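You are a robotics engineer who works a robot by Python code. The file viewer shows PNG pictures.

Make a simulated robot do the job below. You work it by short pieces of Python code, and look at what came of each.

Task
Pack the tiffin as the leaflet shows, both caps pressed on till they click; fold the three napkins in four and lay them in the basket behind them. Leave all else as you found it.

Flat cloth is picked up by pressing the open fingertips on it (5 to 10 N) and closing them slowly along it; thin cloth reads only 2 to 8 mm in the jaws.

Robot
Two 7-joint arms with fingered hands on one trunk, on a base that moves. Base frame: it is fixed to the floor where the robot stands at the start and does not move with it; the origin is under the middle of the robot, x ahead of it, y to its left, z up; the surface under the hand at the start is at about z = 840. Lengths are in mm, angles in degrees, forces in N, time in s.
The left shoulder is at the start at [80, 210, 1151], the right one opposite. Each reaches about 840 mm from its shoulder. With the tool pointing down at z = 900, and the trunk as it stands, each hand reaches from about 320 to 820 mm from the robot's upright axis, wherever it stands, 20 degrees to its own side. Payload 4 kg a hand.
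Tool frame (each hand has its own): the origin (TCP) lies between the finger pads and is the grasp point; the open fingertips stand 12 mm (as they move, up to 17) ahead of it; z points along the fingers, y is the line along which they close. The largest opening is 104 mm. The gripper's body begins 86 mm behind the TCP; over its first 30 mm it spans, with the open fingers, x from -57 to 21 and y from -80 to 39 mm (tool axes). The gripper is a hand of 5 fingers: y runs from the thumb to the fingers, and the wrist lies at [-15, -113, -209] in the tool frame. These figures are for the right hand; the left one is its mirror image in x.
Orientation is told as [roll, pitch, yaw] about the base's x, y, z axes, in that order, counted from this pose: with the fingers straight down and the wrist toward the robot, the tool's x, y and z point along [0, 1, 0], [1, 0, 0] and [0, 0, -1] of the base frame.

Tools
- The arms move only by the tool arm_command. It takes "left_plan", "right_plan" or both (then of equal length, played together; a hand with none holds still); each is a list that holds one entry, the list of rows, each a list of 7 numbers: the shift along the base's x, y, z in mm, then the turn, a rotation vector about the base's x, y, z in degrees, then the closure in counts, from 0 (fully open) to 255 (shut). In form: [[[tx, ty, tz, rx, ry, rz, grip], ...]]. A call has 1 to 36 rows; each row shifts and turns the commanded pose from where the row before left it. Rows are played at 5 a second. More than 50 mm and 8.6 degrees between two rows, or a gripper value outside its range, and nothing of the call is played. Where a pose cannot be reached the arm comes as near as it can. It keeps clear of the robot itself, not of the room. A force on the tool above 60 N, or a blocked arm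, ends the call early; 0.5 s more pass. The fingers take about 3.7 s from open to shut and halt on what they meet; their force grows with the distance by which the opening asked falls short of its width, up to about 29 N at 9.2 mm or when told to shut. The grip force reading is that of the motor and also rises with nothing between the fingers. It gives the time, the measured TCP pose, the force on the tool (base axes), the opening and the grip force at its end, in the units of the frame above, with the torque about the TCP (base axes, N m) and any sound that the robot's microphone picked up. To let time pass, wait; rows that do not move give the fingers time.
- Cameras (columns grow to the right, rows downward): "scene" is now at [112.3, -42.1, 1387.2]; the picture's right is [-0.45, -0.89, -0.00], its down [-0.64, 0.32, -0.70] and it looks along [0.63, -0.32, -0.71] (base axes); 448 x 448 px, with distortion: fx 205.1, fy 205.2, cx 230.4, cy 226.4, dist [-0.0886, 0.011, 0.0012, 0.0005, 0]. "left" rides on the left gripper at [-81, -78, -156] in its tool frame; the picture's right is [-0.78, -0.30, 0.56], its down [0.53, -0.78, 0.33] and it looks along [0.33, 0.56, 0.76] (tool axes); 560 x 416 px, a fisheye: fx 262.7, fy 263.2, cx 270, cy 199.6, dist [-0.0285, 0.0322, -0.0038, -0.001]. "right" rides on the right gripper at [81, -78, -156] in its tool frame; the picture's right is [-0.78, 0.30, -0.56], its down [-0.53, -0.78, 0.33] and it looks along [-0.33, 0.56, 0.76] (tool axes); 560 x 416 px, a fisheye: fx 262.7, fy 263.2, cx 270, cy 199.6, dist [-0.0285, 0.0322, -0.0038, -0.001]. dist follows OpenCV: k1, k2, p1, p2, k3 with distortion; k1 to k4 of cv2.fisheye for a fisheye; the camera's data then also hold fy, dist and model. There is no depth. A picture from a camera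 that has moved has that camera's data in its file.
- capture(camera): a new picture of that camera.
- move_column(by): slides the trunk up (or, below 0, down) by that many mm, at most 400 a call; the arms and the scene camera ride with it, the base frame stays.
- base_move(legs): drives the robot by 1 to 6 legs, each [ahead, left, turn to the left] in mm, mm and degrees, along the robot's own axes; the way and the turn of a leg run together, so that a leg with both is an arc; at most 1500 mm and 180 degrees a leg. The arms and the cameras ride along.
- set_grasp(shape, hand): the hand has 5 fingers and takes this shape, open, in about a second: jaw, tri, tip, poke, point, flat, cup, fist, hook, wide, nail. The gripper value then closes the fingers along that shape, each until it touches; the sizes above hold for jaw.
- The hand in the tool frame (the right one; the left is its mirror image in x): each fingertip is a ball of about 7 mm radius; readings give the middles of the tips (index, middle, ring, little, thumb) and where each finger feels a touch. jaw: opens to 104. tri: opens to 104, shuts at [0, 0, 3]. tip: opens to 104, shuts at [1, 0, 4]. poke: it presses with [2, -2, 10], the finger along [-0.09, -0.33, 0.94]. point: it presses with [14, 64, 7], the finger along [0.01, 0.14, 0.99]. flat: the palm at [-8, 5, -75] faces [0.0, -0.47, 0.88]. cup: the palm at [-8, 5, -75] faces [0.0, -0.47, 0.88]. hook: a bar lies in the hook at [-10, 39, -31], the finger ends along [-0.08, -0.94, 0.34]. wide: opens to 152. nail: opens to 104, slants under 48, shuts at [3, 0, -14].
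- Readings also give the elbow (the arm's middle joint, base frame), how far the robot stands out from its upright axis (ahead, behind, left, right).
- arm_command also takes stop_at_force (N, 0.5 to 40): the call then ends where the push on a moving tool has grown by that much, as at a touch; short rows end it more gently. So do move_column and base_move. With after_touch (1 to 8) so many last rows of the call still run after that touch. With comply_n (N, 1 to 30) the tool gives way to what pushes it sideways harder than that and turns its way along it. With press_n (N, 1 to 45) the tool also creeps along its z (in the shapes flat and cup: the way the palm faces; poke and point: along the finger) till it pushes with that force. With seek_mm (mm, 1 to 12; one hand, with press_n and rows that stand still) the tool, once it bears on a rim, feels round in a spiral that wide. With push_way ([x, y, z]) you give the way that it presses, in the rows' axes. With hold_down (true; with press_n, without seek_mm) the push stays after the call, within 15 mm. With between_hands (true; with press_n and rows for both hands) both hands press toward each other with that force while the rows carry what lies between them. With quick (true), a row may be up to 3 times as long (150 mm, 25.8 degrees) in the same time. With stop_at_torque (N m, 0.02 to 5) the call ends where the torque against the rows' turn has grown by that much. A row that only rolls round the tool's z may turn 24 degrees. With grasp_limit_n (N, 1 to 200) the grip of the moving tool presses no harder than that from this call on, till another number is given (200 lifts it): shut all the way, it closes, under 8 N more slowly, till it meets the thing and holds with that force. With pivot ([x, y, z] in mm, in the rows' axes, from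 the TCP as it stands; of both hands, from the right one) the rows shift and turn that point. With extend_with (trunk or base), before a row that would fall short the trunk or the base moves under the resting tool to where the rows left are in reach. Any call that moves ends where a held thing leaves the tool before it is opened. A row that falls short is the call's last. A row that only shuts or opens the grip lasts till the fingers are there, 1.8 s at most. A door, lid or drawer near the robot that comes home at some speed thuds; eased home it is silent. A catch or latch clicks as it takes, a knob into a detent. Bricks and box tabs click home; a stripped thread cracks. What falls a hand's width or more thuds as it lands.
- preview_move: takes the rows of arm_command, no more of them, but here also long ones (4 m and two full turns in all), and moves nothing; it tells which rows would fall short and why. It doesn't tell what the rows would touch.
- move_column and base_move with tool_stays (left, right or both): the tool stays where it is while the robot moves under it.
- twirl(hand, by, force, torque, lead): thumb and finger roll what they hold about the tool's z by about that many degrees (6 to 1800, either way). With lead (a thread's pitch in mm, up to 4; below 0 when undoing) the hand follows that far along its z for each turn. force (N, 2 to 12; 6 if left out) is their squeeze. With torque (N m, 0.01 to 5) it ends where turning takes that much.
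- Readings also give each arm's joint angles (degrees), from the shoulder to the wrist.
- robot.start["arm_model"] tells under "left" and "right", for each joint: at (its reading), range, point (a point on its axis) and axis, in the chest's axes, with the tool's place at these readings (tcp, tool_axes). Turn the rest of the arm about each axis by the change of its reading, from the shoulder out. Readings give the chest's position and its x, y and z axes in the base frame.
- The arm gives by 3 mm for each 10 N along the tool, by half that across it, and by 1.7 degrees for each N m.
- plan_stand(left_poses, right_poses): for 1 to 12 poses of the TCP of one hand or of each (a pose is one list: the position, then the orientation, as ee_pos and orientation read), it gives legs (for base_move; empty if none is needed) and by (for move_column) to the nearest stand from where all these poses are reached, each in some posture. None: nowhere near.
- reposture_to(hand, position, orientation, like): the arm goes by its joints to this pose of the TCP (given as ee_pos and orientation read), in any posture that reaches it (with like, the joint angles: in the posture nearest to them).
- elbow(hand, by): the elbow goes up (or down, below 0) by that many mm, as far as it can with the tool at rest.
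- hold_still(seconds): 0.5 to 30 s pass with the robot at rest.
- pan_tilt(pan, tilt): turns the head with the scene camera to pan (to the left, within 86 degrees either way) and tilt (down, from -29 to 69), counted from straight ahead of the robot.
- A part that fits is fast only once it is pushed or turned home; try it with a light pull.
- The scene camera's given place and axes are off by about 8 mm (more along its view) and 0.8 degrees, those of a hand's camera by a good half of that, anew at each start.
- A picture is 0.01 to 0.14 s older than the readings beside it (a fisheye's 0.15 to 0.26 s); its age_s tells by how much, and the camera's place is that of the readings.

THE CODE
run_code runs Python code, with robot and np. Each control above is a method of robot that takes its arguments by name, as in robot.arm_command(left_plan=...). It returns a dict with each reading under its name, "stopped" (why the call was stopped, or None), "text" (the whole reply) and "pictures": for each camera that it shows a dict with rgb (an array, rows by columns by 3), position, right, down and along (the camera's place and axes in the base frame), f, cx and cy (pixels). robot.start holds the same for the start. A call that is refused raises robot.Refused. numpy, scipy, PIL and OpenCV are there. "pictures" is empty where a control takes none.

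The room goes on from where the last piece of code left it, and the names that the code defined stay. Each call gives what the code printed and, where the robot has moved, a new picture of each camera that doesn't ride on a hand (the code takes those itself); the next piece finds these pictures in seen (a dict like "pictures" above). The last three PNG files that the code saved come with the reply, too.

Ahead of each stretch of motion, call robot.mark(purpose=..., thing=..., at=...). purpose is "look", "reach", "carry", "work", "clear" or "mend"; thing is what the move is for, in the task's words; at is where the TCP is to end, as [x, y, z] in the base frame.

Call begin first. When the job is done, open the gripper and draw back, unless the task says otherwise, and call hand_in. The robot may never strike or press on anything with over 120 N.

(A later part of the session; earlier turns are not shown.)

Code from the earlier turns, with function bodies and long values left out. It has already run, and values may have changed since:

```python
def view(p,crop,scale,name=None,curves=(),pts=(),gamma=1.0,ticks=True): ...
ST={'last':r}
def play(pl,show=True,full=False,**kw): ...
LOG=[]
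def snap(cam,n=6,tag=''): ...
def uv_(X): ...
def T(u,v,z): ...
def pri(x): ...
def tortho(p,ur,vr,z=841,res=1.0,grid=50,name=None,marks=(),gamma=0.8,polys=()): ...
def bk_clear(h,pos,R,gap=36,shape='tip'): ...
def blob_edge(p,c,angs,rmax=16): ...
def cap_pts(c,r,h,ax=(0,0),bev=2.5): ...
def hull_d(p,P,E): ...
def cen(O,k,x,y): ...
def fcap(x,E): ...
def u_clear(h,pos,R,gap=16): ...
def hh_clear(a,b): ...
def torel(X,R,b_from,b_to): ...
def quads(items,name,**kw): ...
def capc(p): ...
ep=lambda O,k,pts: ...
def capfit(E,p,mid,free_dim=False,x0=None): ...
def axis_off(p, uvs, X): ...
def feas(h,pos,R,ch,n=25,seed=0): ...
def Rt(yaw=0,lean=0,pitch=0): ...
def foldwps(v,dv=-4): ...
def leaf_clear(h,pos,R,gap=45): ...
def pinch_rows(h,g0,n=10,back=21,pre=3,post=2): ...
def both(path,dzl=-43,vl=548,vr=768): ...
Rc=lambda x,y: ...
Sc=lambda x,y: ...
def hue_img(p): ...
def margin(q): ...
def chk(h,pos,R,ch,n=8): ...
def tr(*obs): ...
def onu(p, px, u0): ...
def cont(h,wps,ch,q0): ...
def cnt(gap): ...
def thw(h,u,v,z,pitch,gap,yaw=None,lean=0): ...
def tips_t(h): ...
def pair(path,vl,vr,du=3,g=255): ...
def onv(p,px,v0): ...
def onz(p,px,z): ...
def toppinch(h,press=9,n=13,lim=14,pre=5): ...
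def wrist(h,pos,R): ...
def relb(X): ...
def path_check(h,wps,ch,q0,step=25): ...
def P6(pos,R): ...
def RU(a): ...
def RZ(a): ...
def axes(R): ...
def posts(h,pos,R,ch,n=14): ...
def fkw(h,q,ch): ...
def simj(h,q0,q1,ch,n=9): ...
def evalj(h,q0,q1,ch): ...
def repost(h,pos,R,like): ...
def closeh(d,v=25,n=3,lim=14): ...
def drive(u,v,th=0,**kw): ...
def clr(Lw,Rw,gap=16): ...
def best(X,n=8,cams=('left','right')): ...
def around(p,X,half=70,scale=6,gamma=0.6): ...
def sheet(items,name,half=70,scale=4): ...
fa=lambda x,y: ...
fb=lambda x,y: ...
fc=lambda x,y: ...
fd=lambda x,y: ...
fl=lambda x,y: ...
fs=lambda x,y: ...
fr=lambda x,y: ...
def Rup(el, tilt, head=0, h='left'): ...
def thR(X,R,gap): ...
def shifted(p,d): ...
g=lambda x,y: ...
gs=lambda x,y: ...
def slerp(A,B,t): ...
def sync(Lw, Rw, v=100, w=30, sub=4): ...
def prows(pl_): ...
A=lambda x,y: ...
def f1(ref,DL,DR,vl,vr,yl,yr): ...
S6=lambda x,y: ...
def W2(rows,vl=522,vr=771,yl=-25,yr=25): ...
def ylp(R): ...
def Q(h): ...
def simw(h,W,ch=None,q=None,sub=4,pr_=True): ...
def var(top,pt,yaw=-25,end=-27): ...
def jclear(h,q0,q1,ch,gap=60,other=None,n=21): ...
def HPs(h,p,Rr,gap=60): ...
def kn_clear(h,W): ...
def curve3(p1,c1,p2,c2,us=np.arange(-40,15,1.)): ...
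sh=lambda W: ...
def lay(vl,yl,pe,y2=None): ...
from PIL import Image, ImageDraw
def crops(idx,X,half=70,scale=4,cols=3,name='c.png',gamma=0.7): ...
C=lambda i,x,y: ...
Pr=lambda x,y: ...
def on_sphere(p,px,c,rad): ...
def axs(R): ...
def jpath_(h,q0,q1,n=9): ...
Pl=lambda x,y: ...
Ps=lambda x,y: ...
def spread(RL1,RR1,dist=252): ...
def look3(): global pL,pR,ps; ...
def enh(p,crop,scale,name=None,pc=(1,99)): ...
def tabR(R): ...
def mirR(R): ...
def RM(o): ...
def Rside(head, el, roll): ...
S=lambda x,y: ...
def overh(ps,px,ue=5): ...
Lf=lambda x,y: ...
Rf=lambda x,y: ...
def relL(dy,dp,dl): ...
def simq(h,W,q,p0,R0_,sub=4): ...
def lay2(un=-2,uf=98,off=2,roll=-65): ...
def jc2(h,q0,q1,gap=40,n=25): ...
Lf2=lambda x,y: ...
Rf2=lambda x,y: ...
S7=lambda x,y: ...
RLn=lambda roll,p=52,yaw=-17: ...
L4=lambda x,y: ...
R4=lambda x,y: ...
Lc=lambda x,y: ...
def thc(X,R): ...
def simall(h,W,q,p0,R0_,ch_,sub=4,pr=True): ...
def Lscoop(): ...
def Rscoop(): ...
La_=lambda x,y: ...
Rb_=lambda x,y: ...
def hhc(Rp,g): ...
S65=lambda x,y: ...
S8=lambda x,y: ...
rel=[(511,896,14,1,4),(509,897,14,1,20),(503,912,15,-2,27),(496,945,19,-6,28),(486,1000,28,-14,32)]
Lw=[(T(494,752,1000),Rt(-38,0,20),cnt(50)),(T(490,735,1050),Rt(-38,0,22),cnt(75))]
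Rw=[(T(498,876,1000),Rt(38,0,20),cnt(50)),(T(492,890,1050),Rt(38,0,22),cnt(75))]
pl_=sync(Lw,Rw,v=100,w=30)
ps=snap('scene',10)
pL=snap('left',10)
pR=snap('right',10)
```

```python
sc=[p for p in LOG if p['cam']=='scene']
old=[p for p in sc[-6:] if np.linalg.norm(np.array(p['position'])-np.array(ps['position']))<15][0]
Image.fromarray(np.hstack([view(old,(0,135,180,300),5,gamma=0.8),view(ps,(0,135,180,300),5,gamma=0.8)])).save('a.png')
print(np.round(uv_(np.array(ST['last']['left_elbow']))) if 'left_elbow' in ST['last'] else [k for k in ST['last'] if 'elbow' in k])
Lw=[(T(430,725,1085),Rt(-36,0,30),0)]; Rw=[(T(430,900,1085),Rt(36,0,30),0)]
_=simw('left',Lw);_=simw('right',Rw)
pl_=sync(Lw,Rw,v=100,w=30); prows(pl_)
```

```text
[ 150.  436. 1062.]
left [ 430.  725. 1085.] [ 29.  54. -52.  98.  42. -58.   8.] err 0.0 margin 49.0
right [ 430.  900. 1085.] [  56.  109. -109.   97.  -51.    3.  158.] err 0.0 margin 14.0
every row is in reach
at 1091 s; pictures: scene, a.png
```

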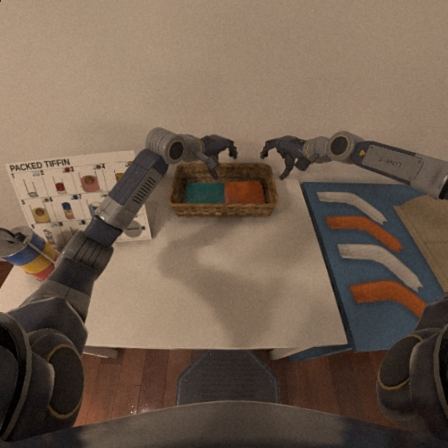

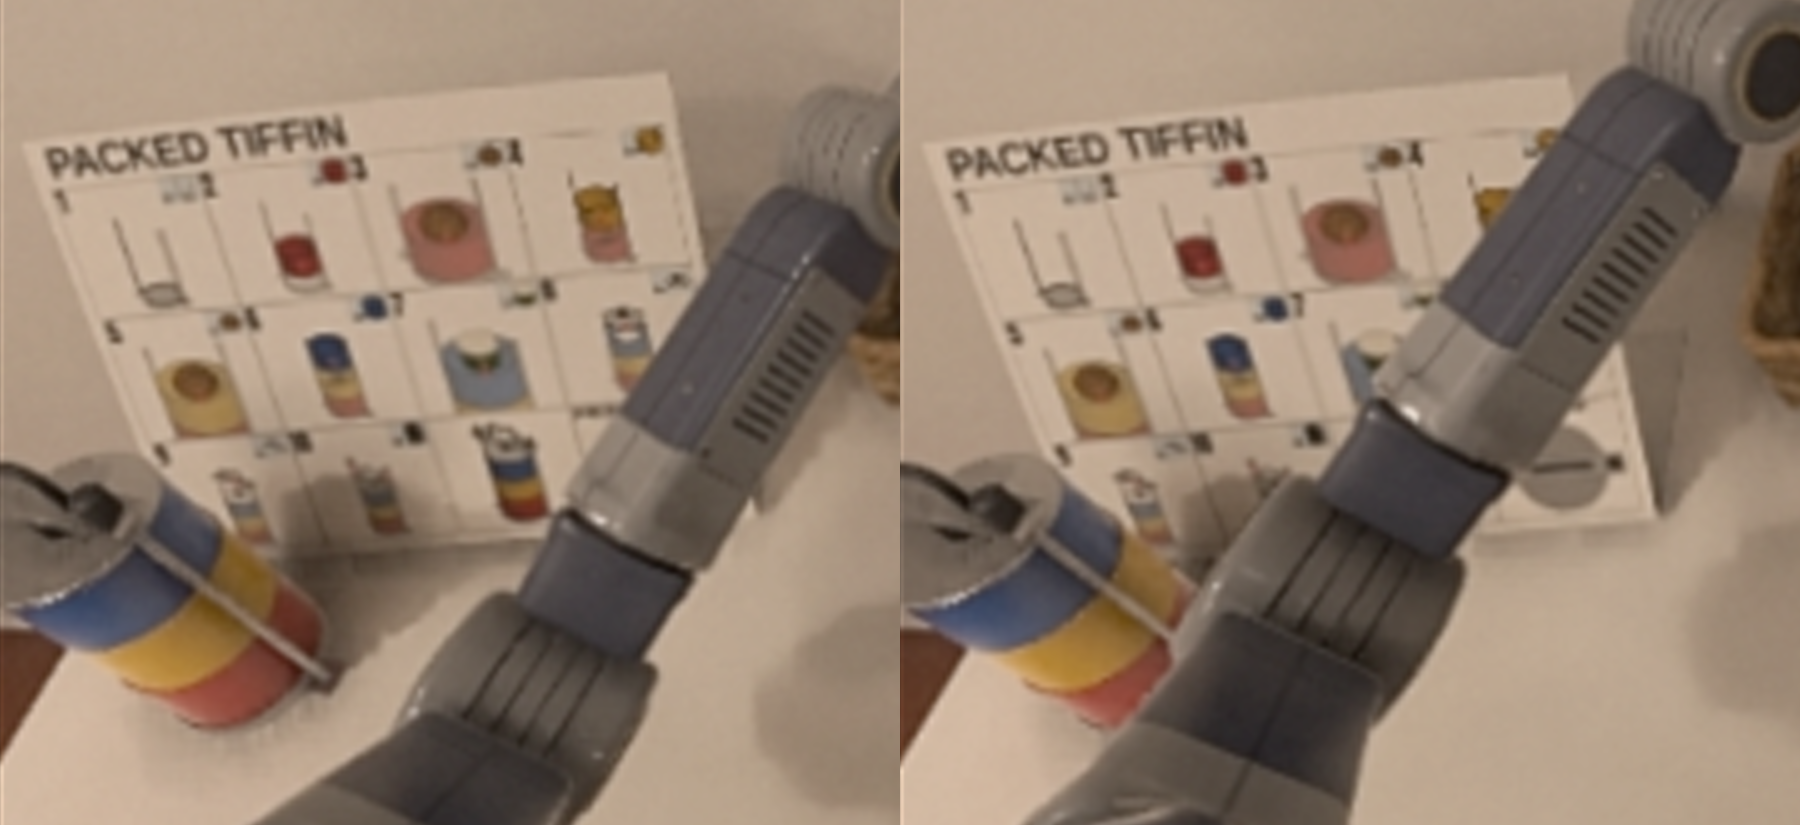

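```python
robot.mark(purpose='clear',thing='hands clear of the basket and table',at=[float(x) for x in T(110,900,1085)])
r=play(pl_,full=True)
r=drive(-490,700,0)
ps=snap('scene',14); pL=snap('left',8); pR=snap('right',8)
view(ps,(50,80,350,260),5,'a.png',gamma=0.8)
Image.fromarray(np.hstack([view(pL,(0,0,560,416),1.5,gamma=0.7),view(pR,(0,0,560,416),1.5,gamma=0.7)])).save('b.png')
```

```text
> left joints allow a turn about the tool's z of: [170.0, -100.0]
  > right joints allow a turn about the tool's z of: [20.0, -320.0]
left pos [726.6, -701.1, 1085.8] ori [-0.1, -30.4, -49.4] F [0.9, 3.8, 1.3] T [-0.05, 0.31, -0.41] gap 100.8 gf 0.0
   tips [[-9.1, 56.5, 3.4], [8.2, 58.8, 4.1], [25.7, -7.3, -54.6], [35.5, -7.8, -62.1], [0.3, -60.4, 2.2]] 
    q [29.2, 53.7, -52.2, 98.7, 42.5, -58.3, 7.7] elbow [488.0, -326.0, 1027.0]
right pos [686.5, -870.6, 1085.2] ori [0.1, -30.4, 22.4] F [0.6, 2.1, -1.1] T [-0.12, -0.09, 0.02] gap 101.4 gf 0.1
   tips [[9.4, 58.3, 3.6], [-8.2, 59.0, 3.1], [-24.8, -6.5, -54.9], [-36.9, -8.1, -62.0], [-0.4, -59.1, 2.5]] 
    q [23.8, 41.8, -17.9, 97.8, -130.9, 75.6, 157.1] elbow [312.0, -931.0, 978.0]
t 1096.0 base [138.9, -589.4, -13.5] chest [142.8, -591.1, 1213.9]
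left pos [430.1, -574.9, 1085.2] ori [-0.1, -30.3, -49.5] F [-0.5, 3.5, 2.1] T [0.02, 0.27, -0.16] gap 100.8 gf 0.0
right pos [390.1, -744.8, 1084.8] ori [0.1, -30.4, 22.4] F [-0.8, 3.0, 1.2] T [-0.38, 0.05, -0.15] gap 101.2 gf 0.0
t 1098.7 base [-155.0, -465.7, -13.6] chest [-153.8, -465.1, 1213.9]
base [-482.4  700.5] -0.2
at 1099 s; pictures: scene, a.png, b.png
```

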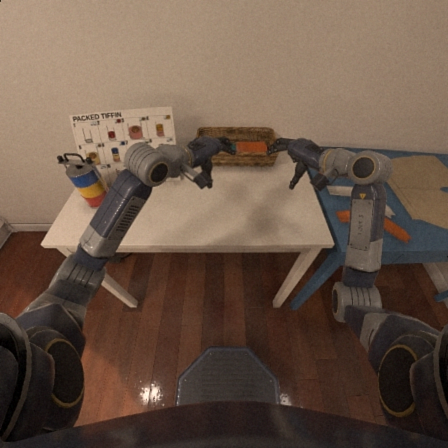

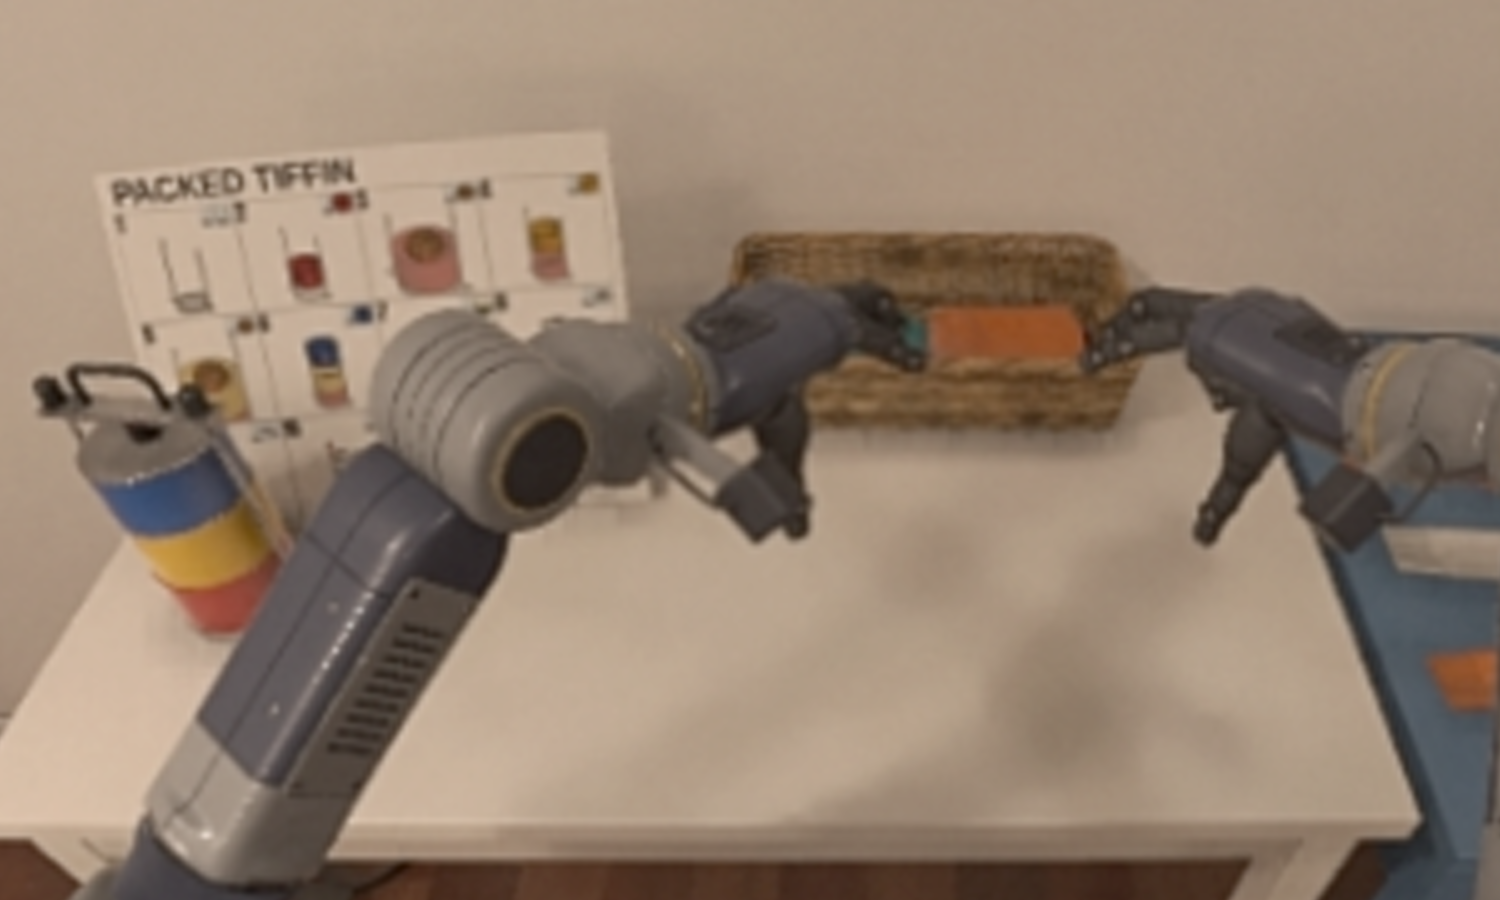

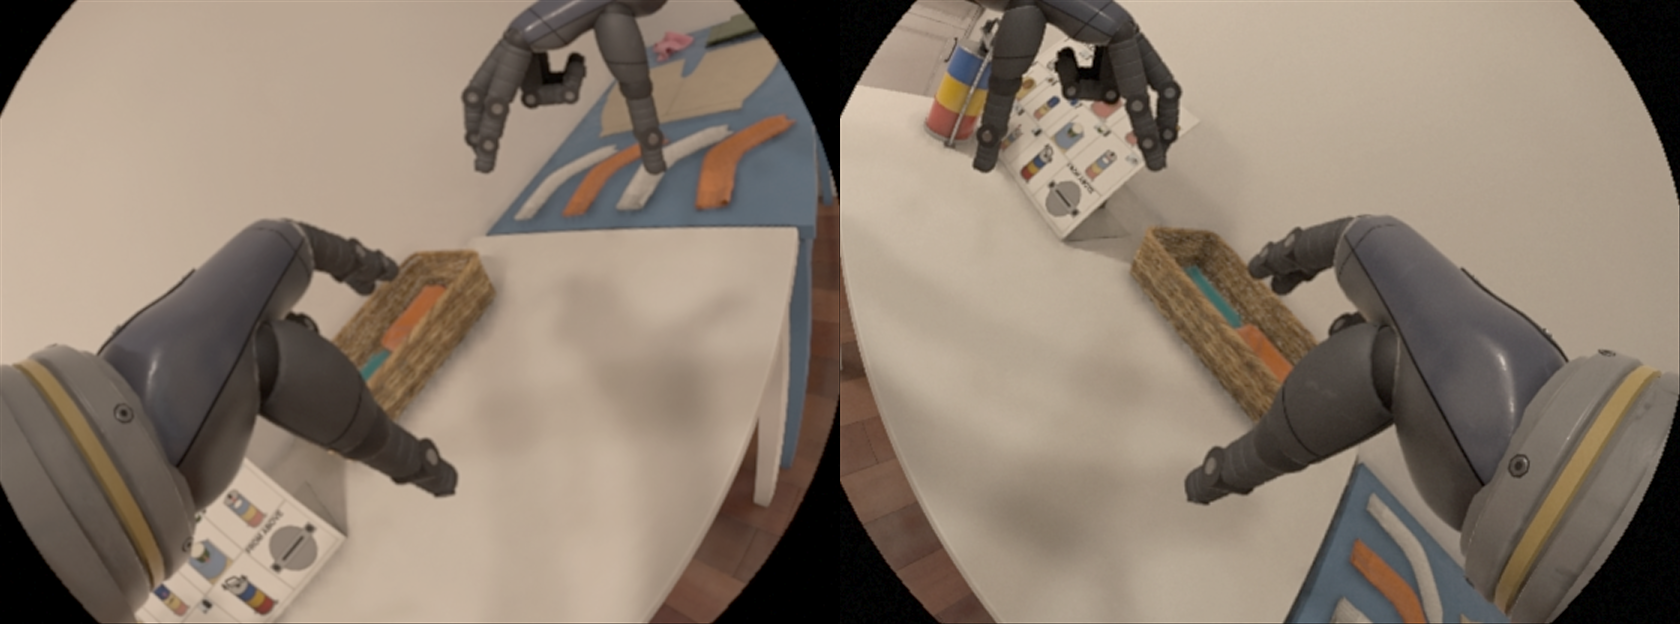

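Request:
hand_in()

```text
Handed in.
```

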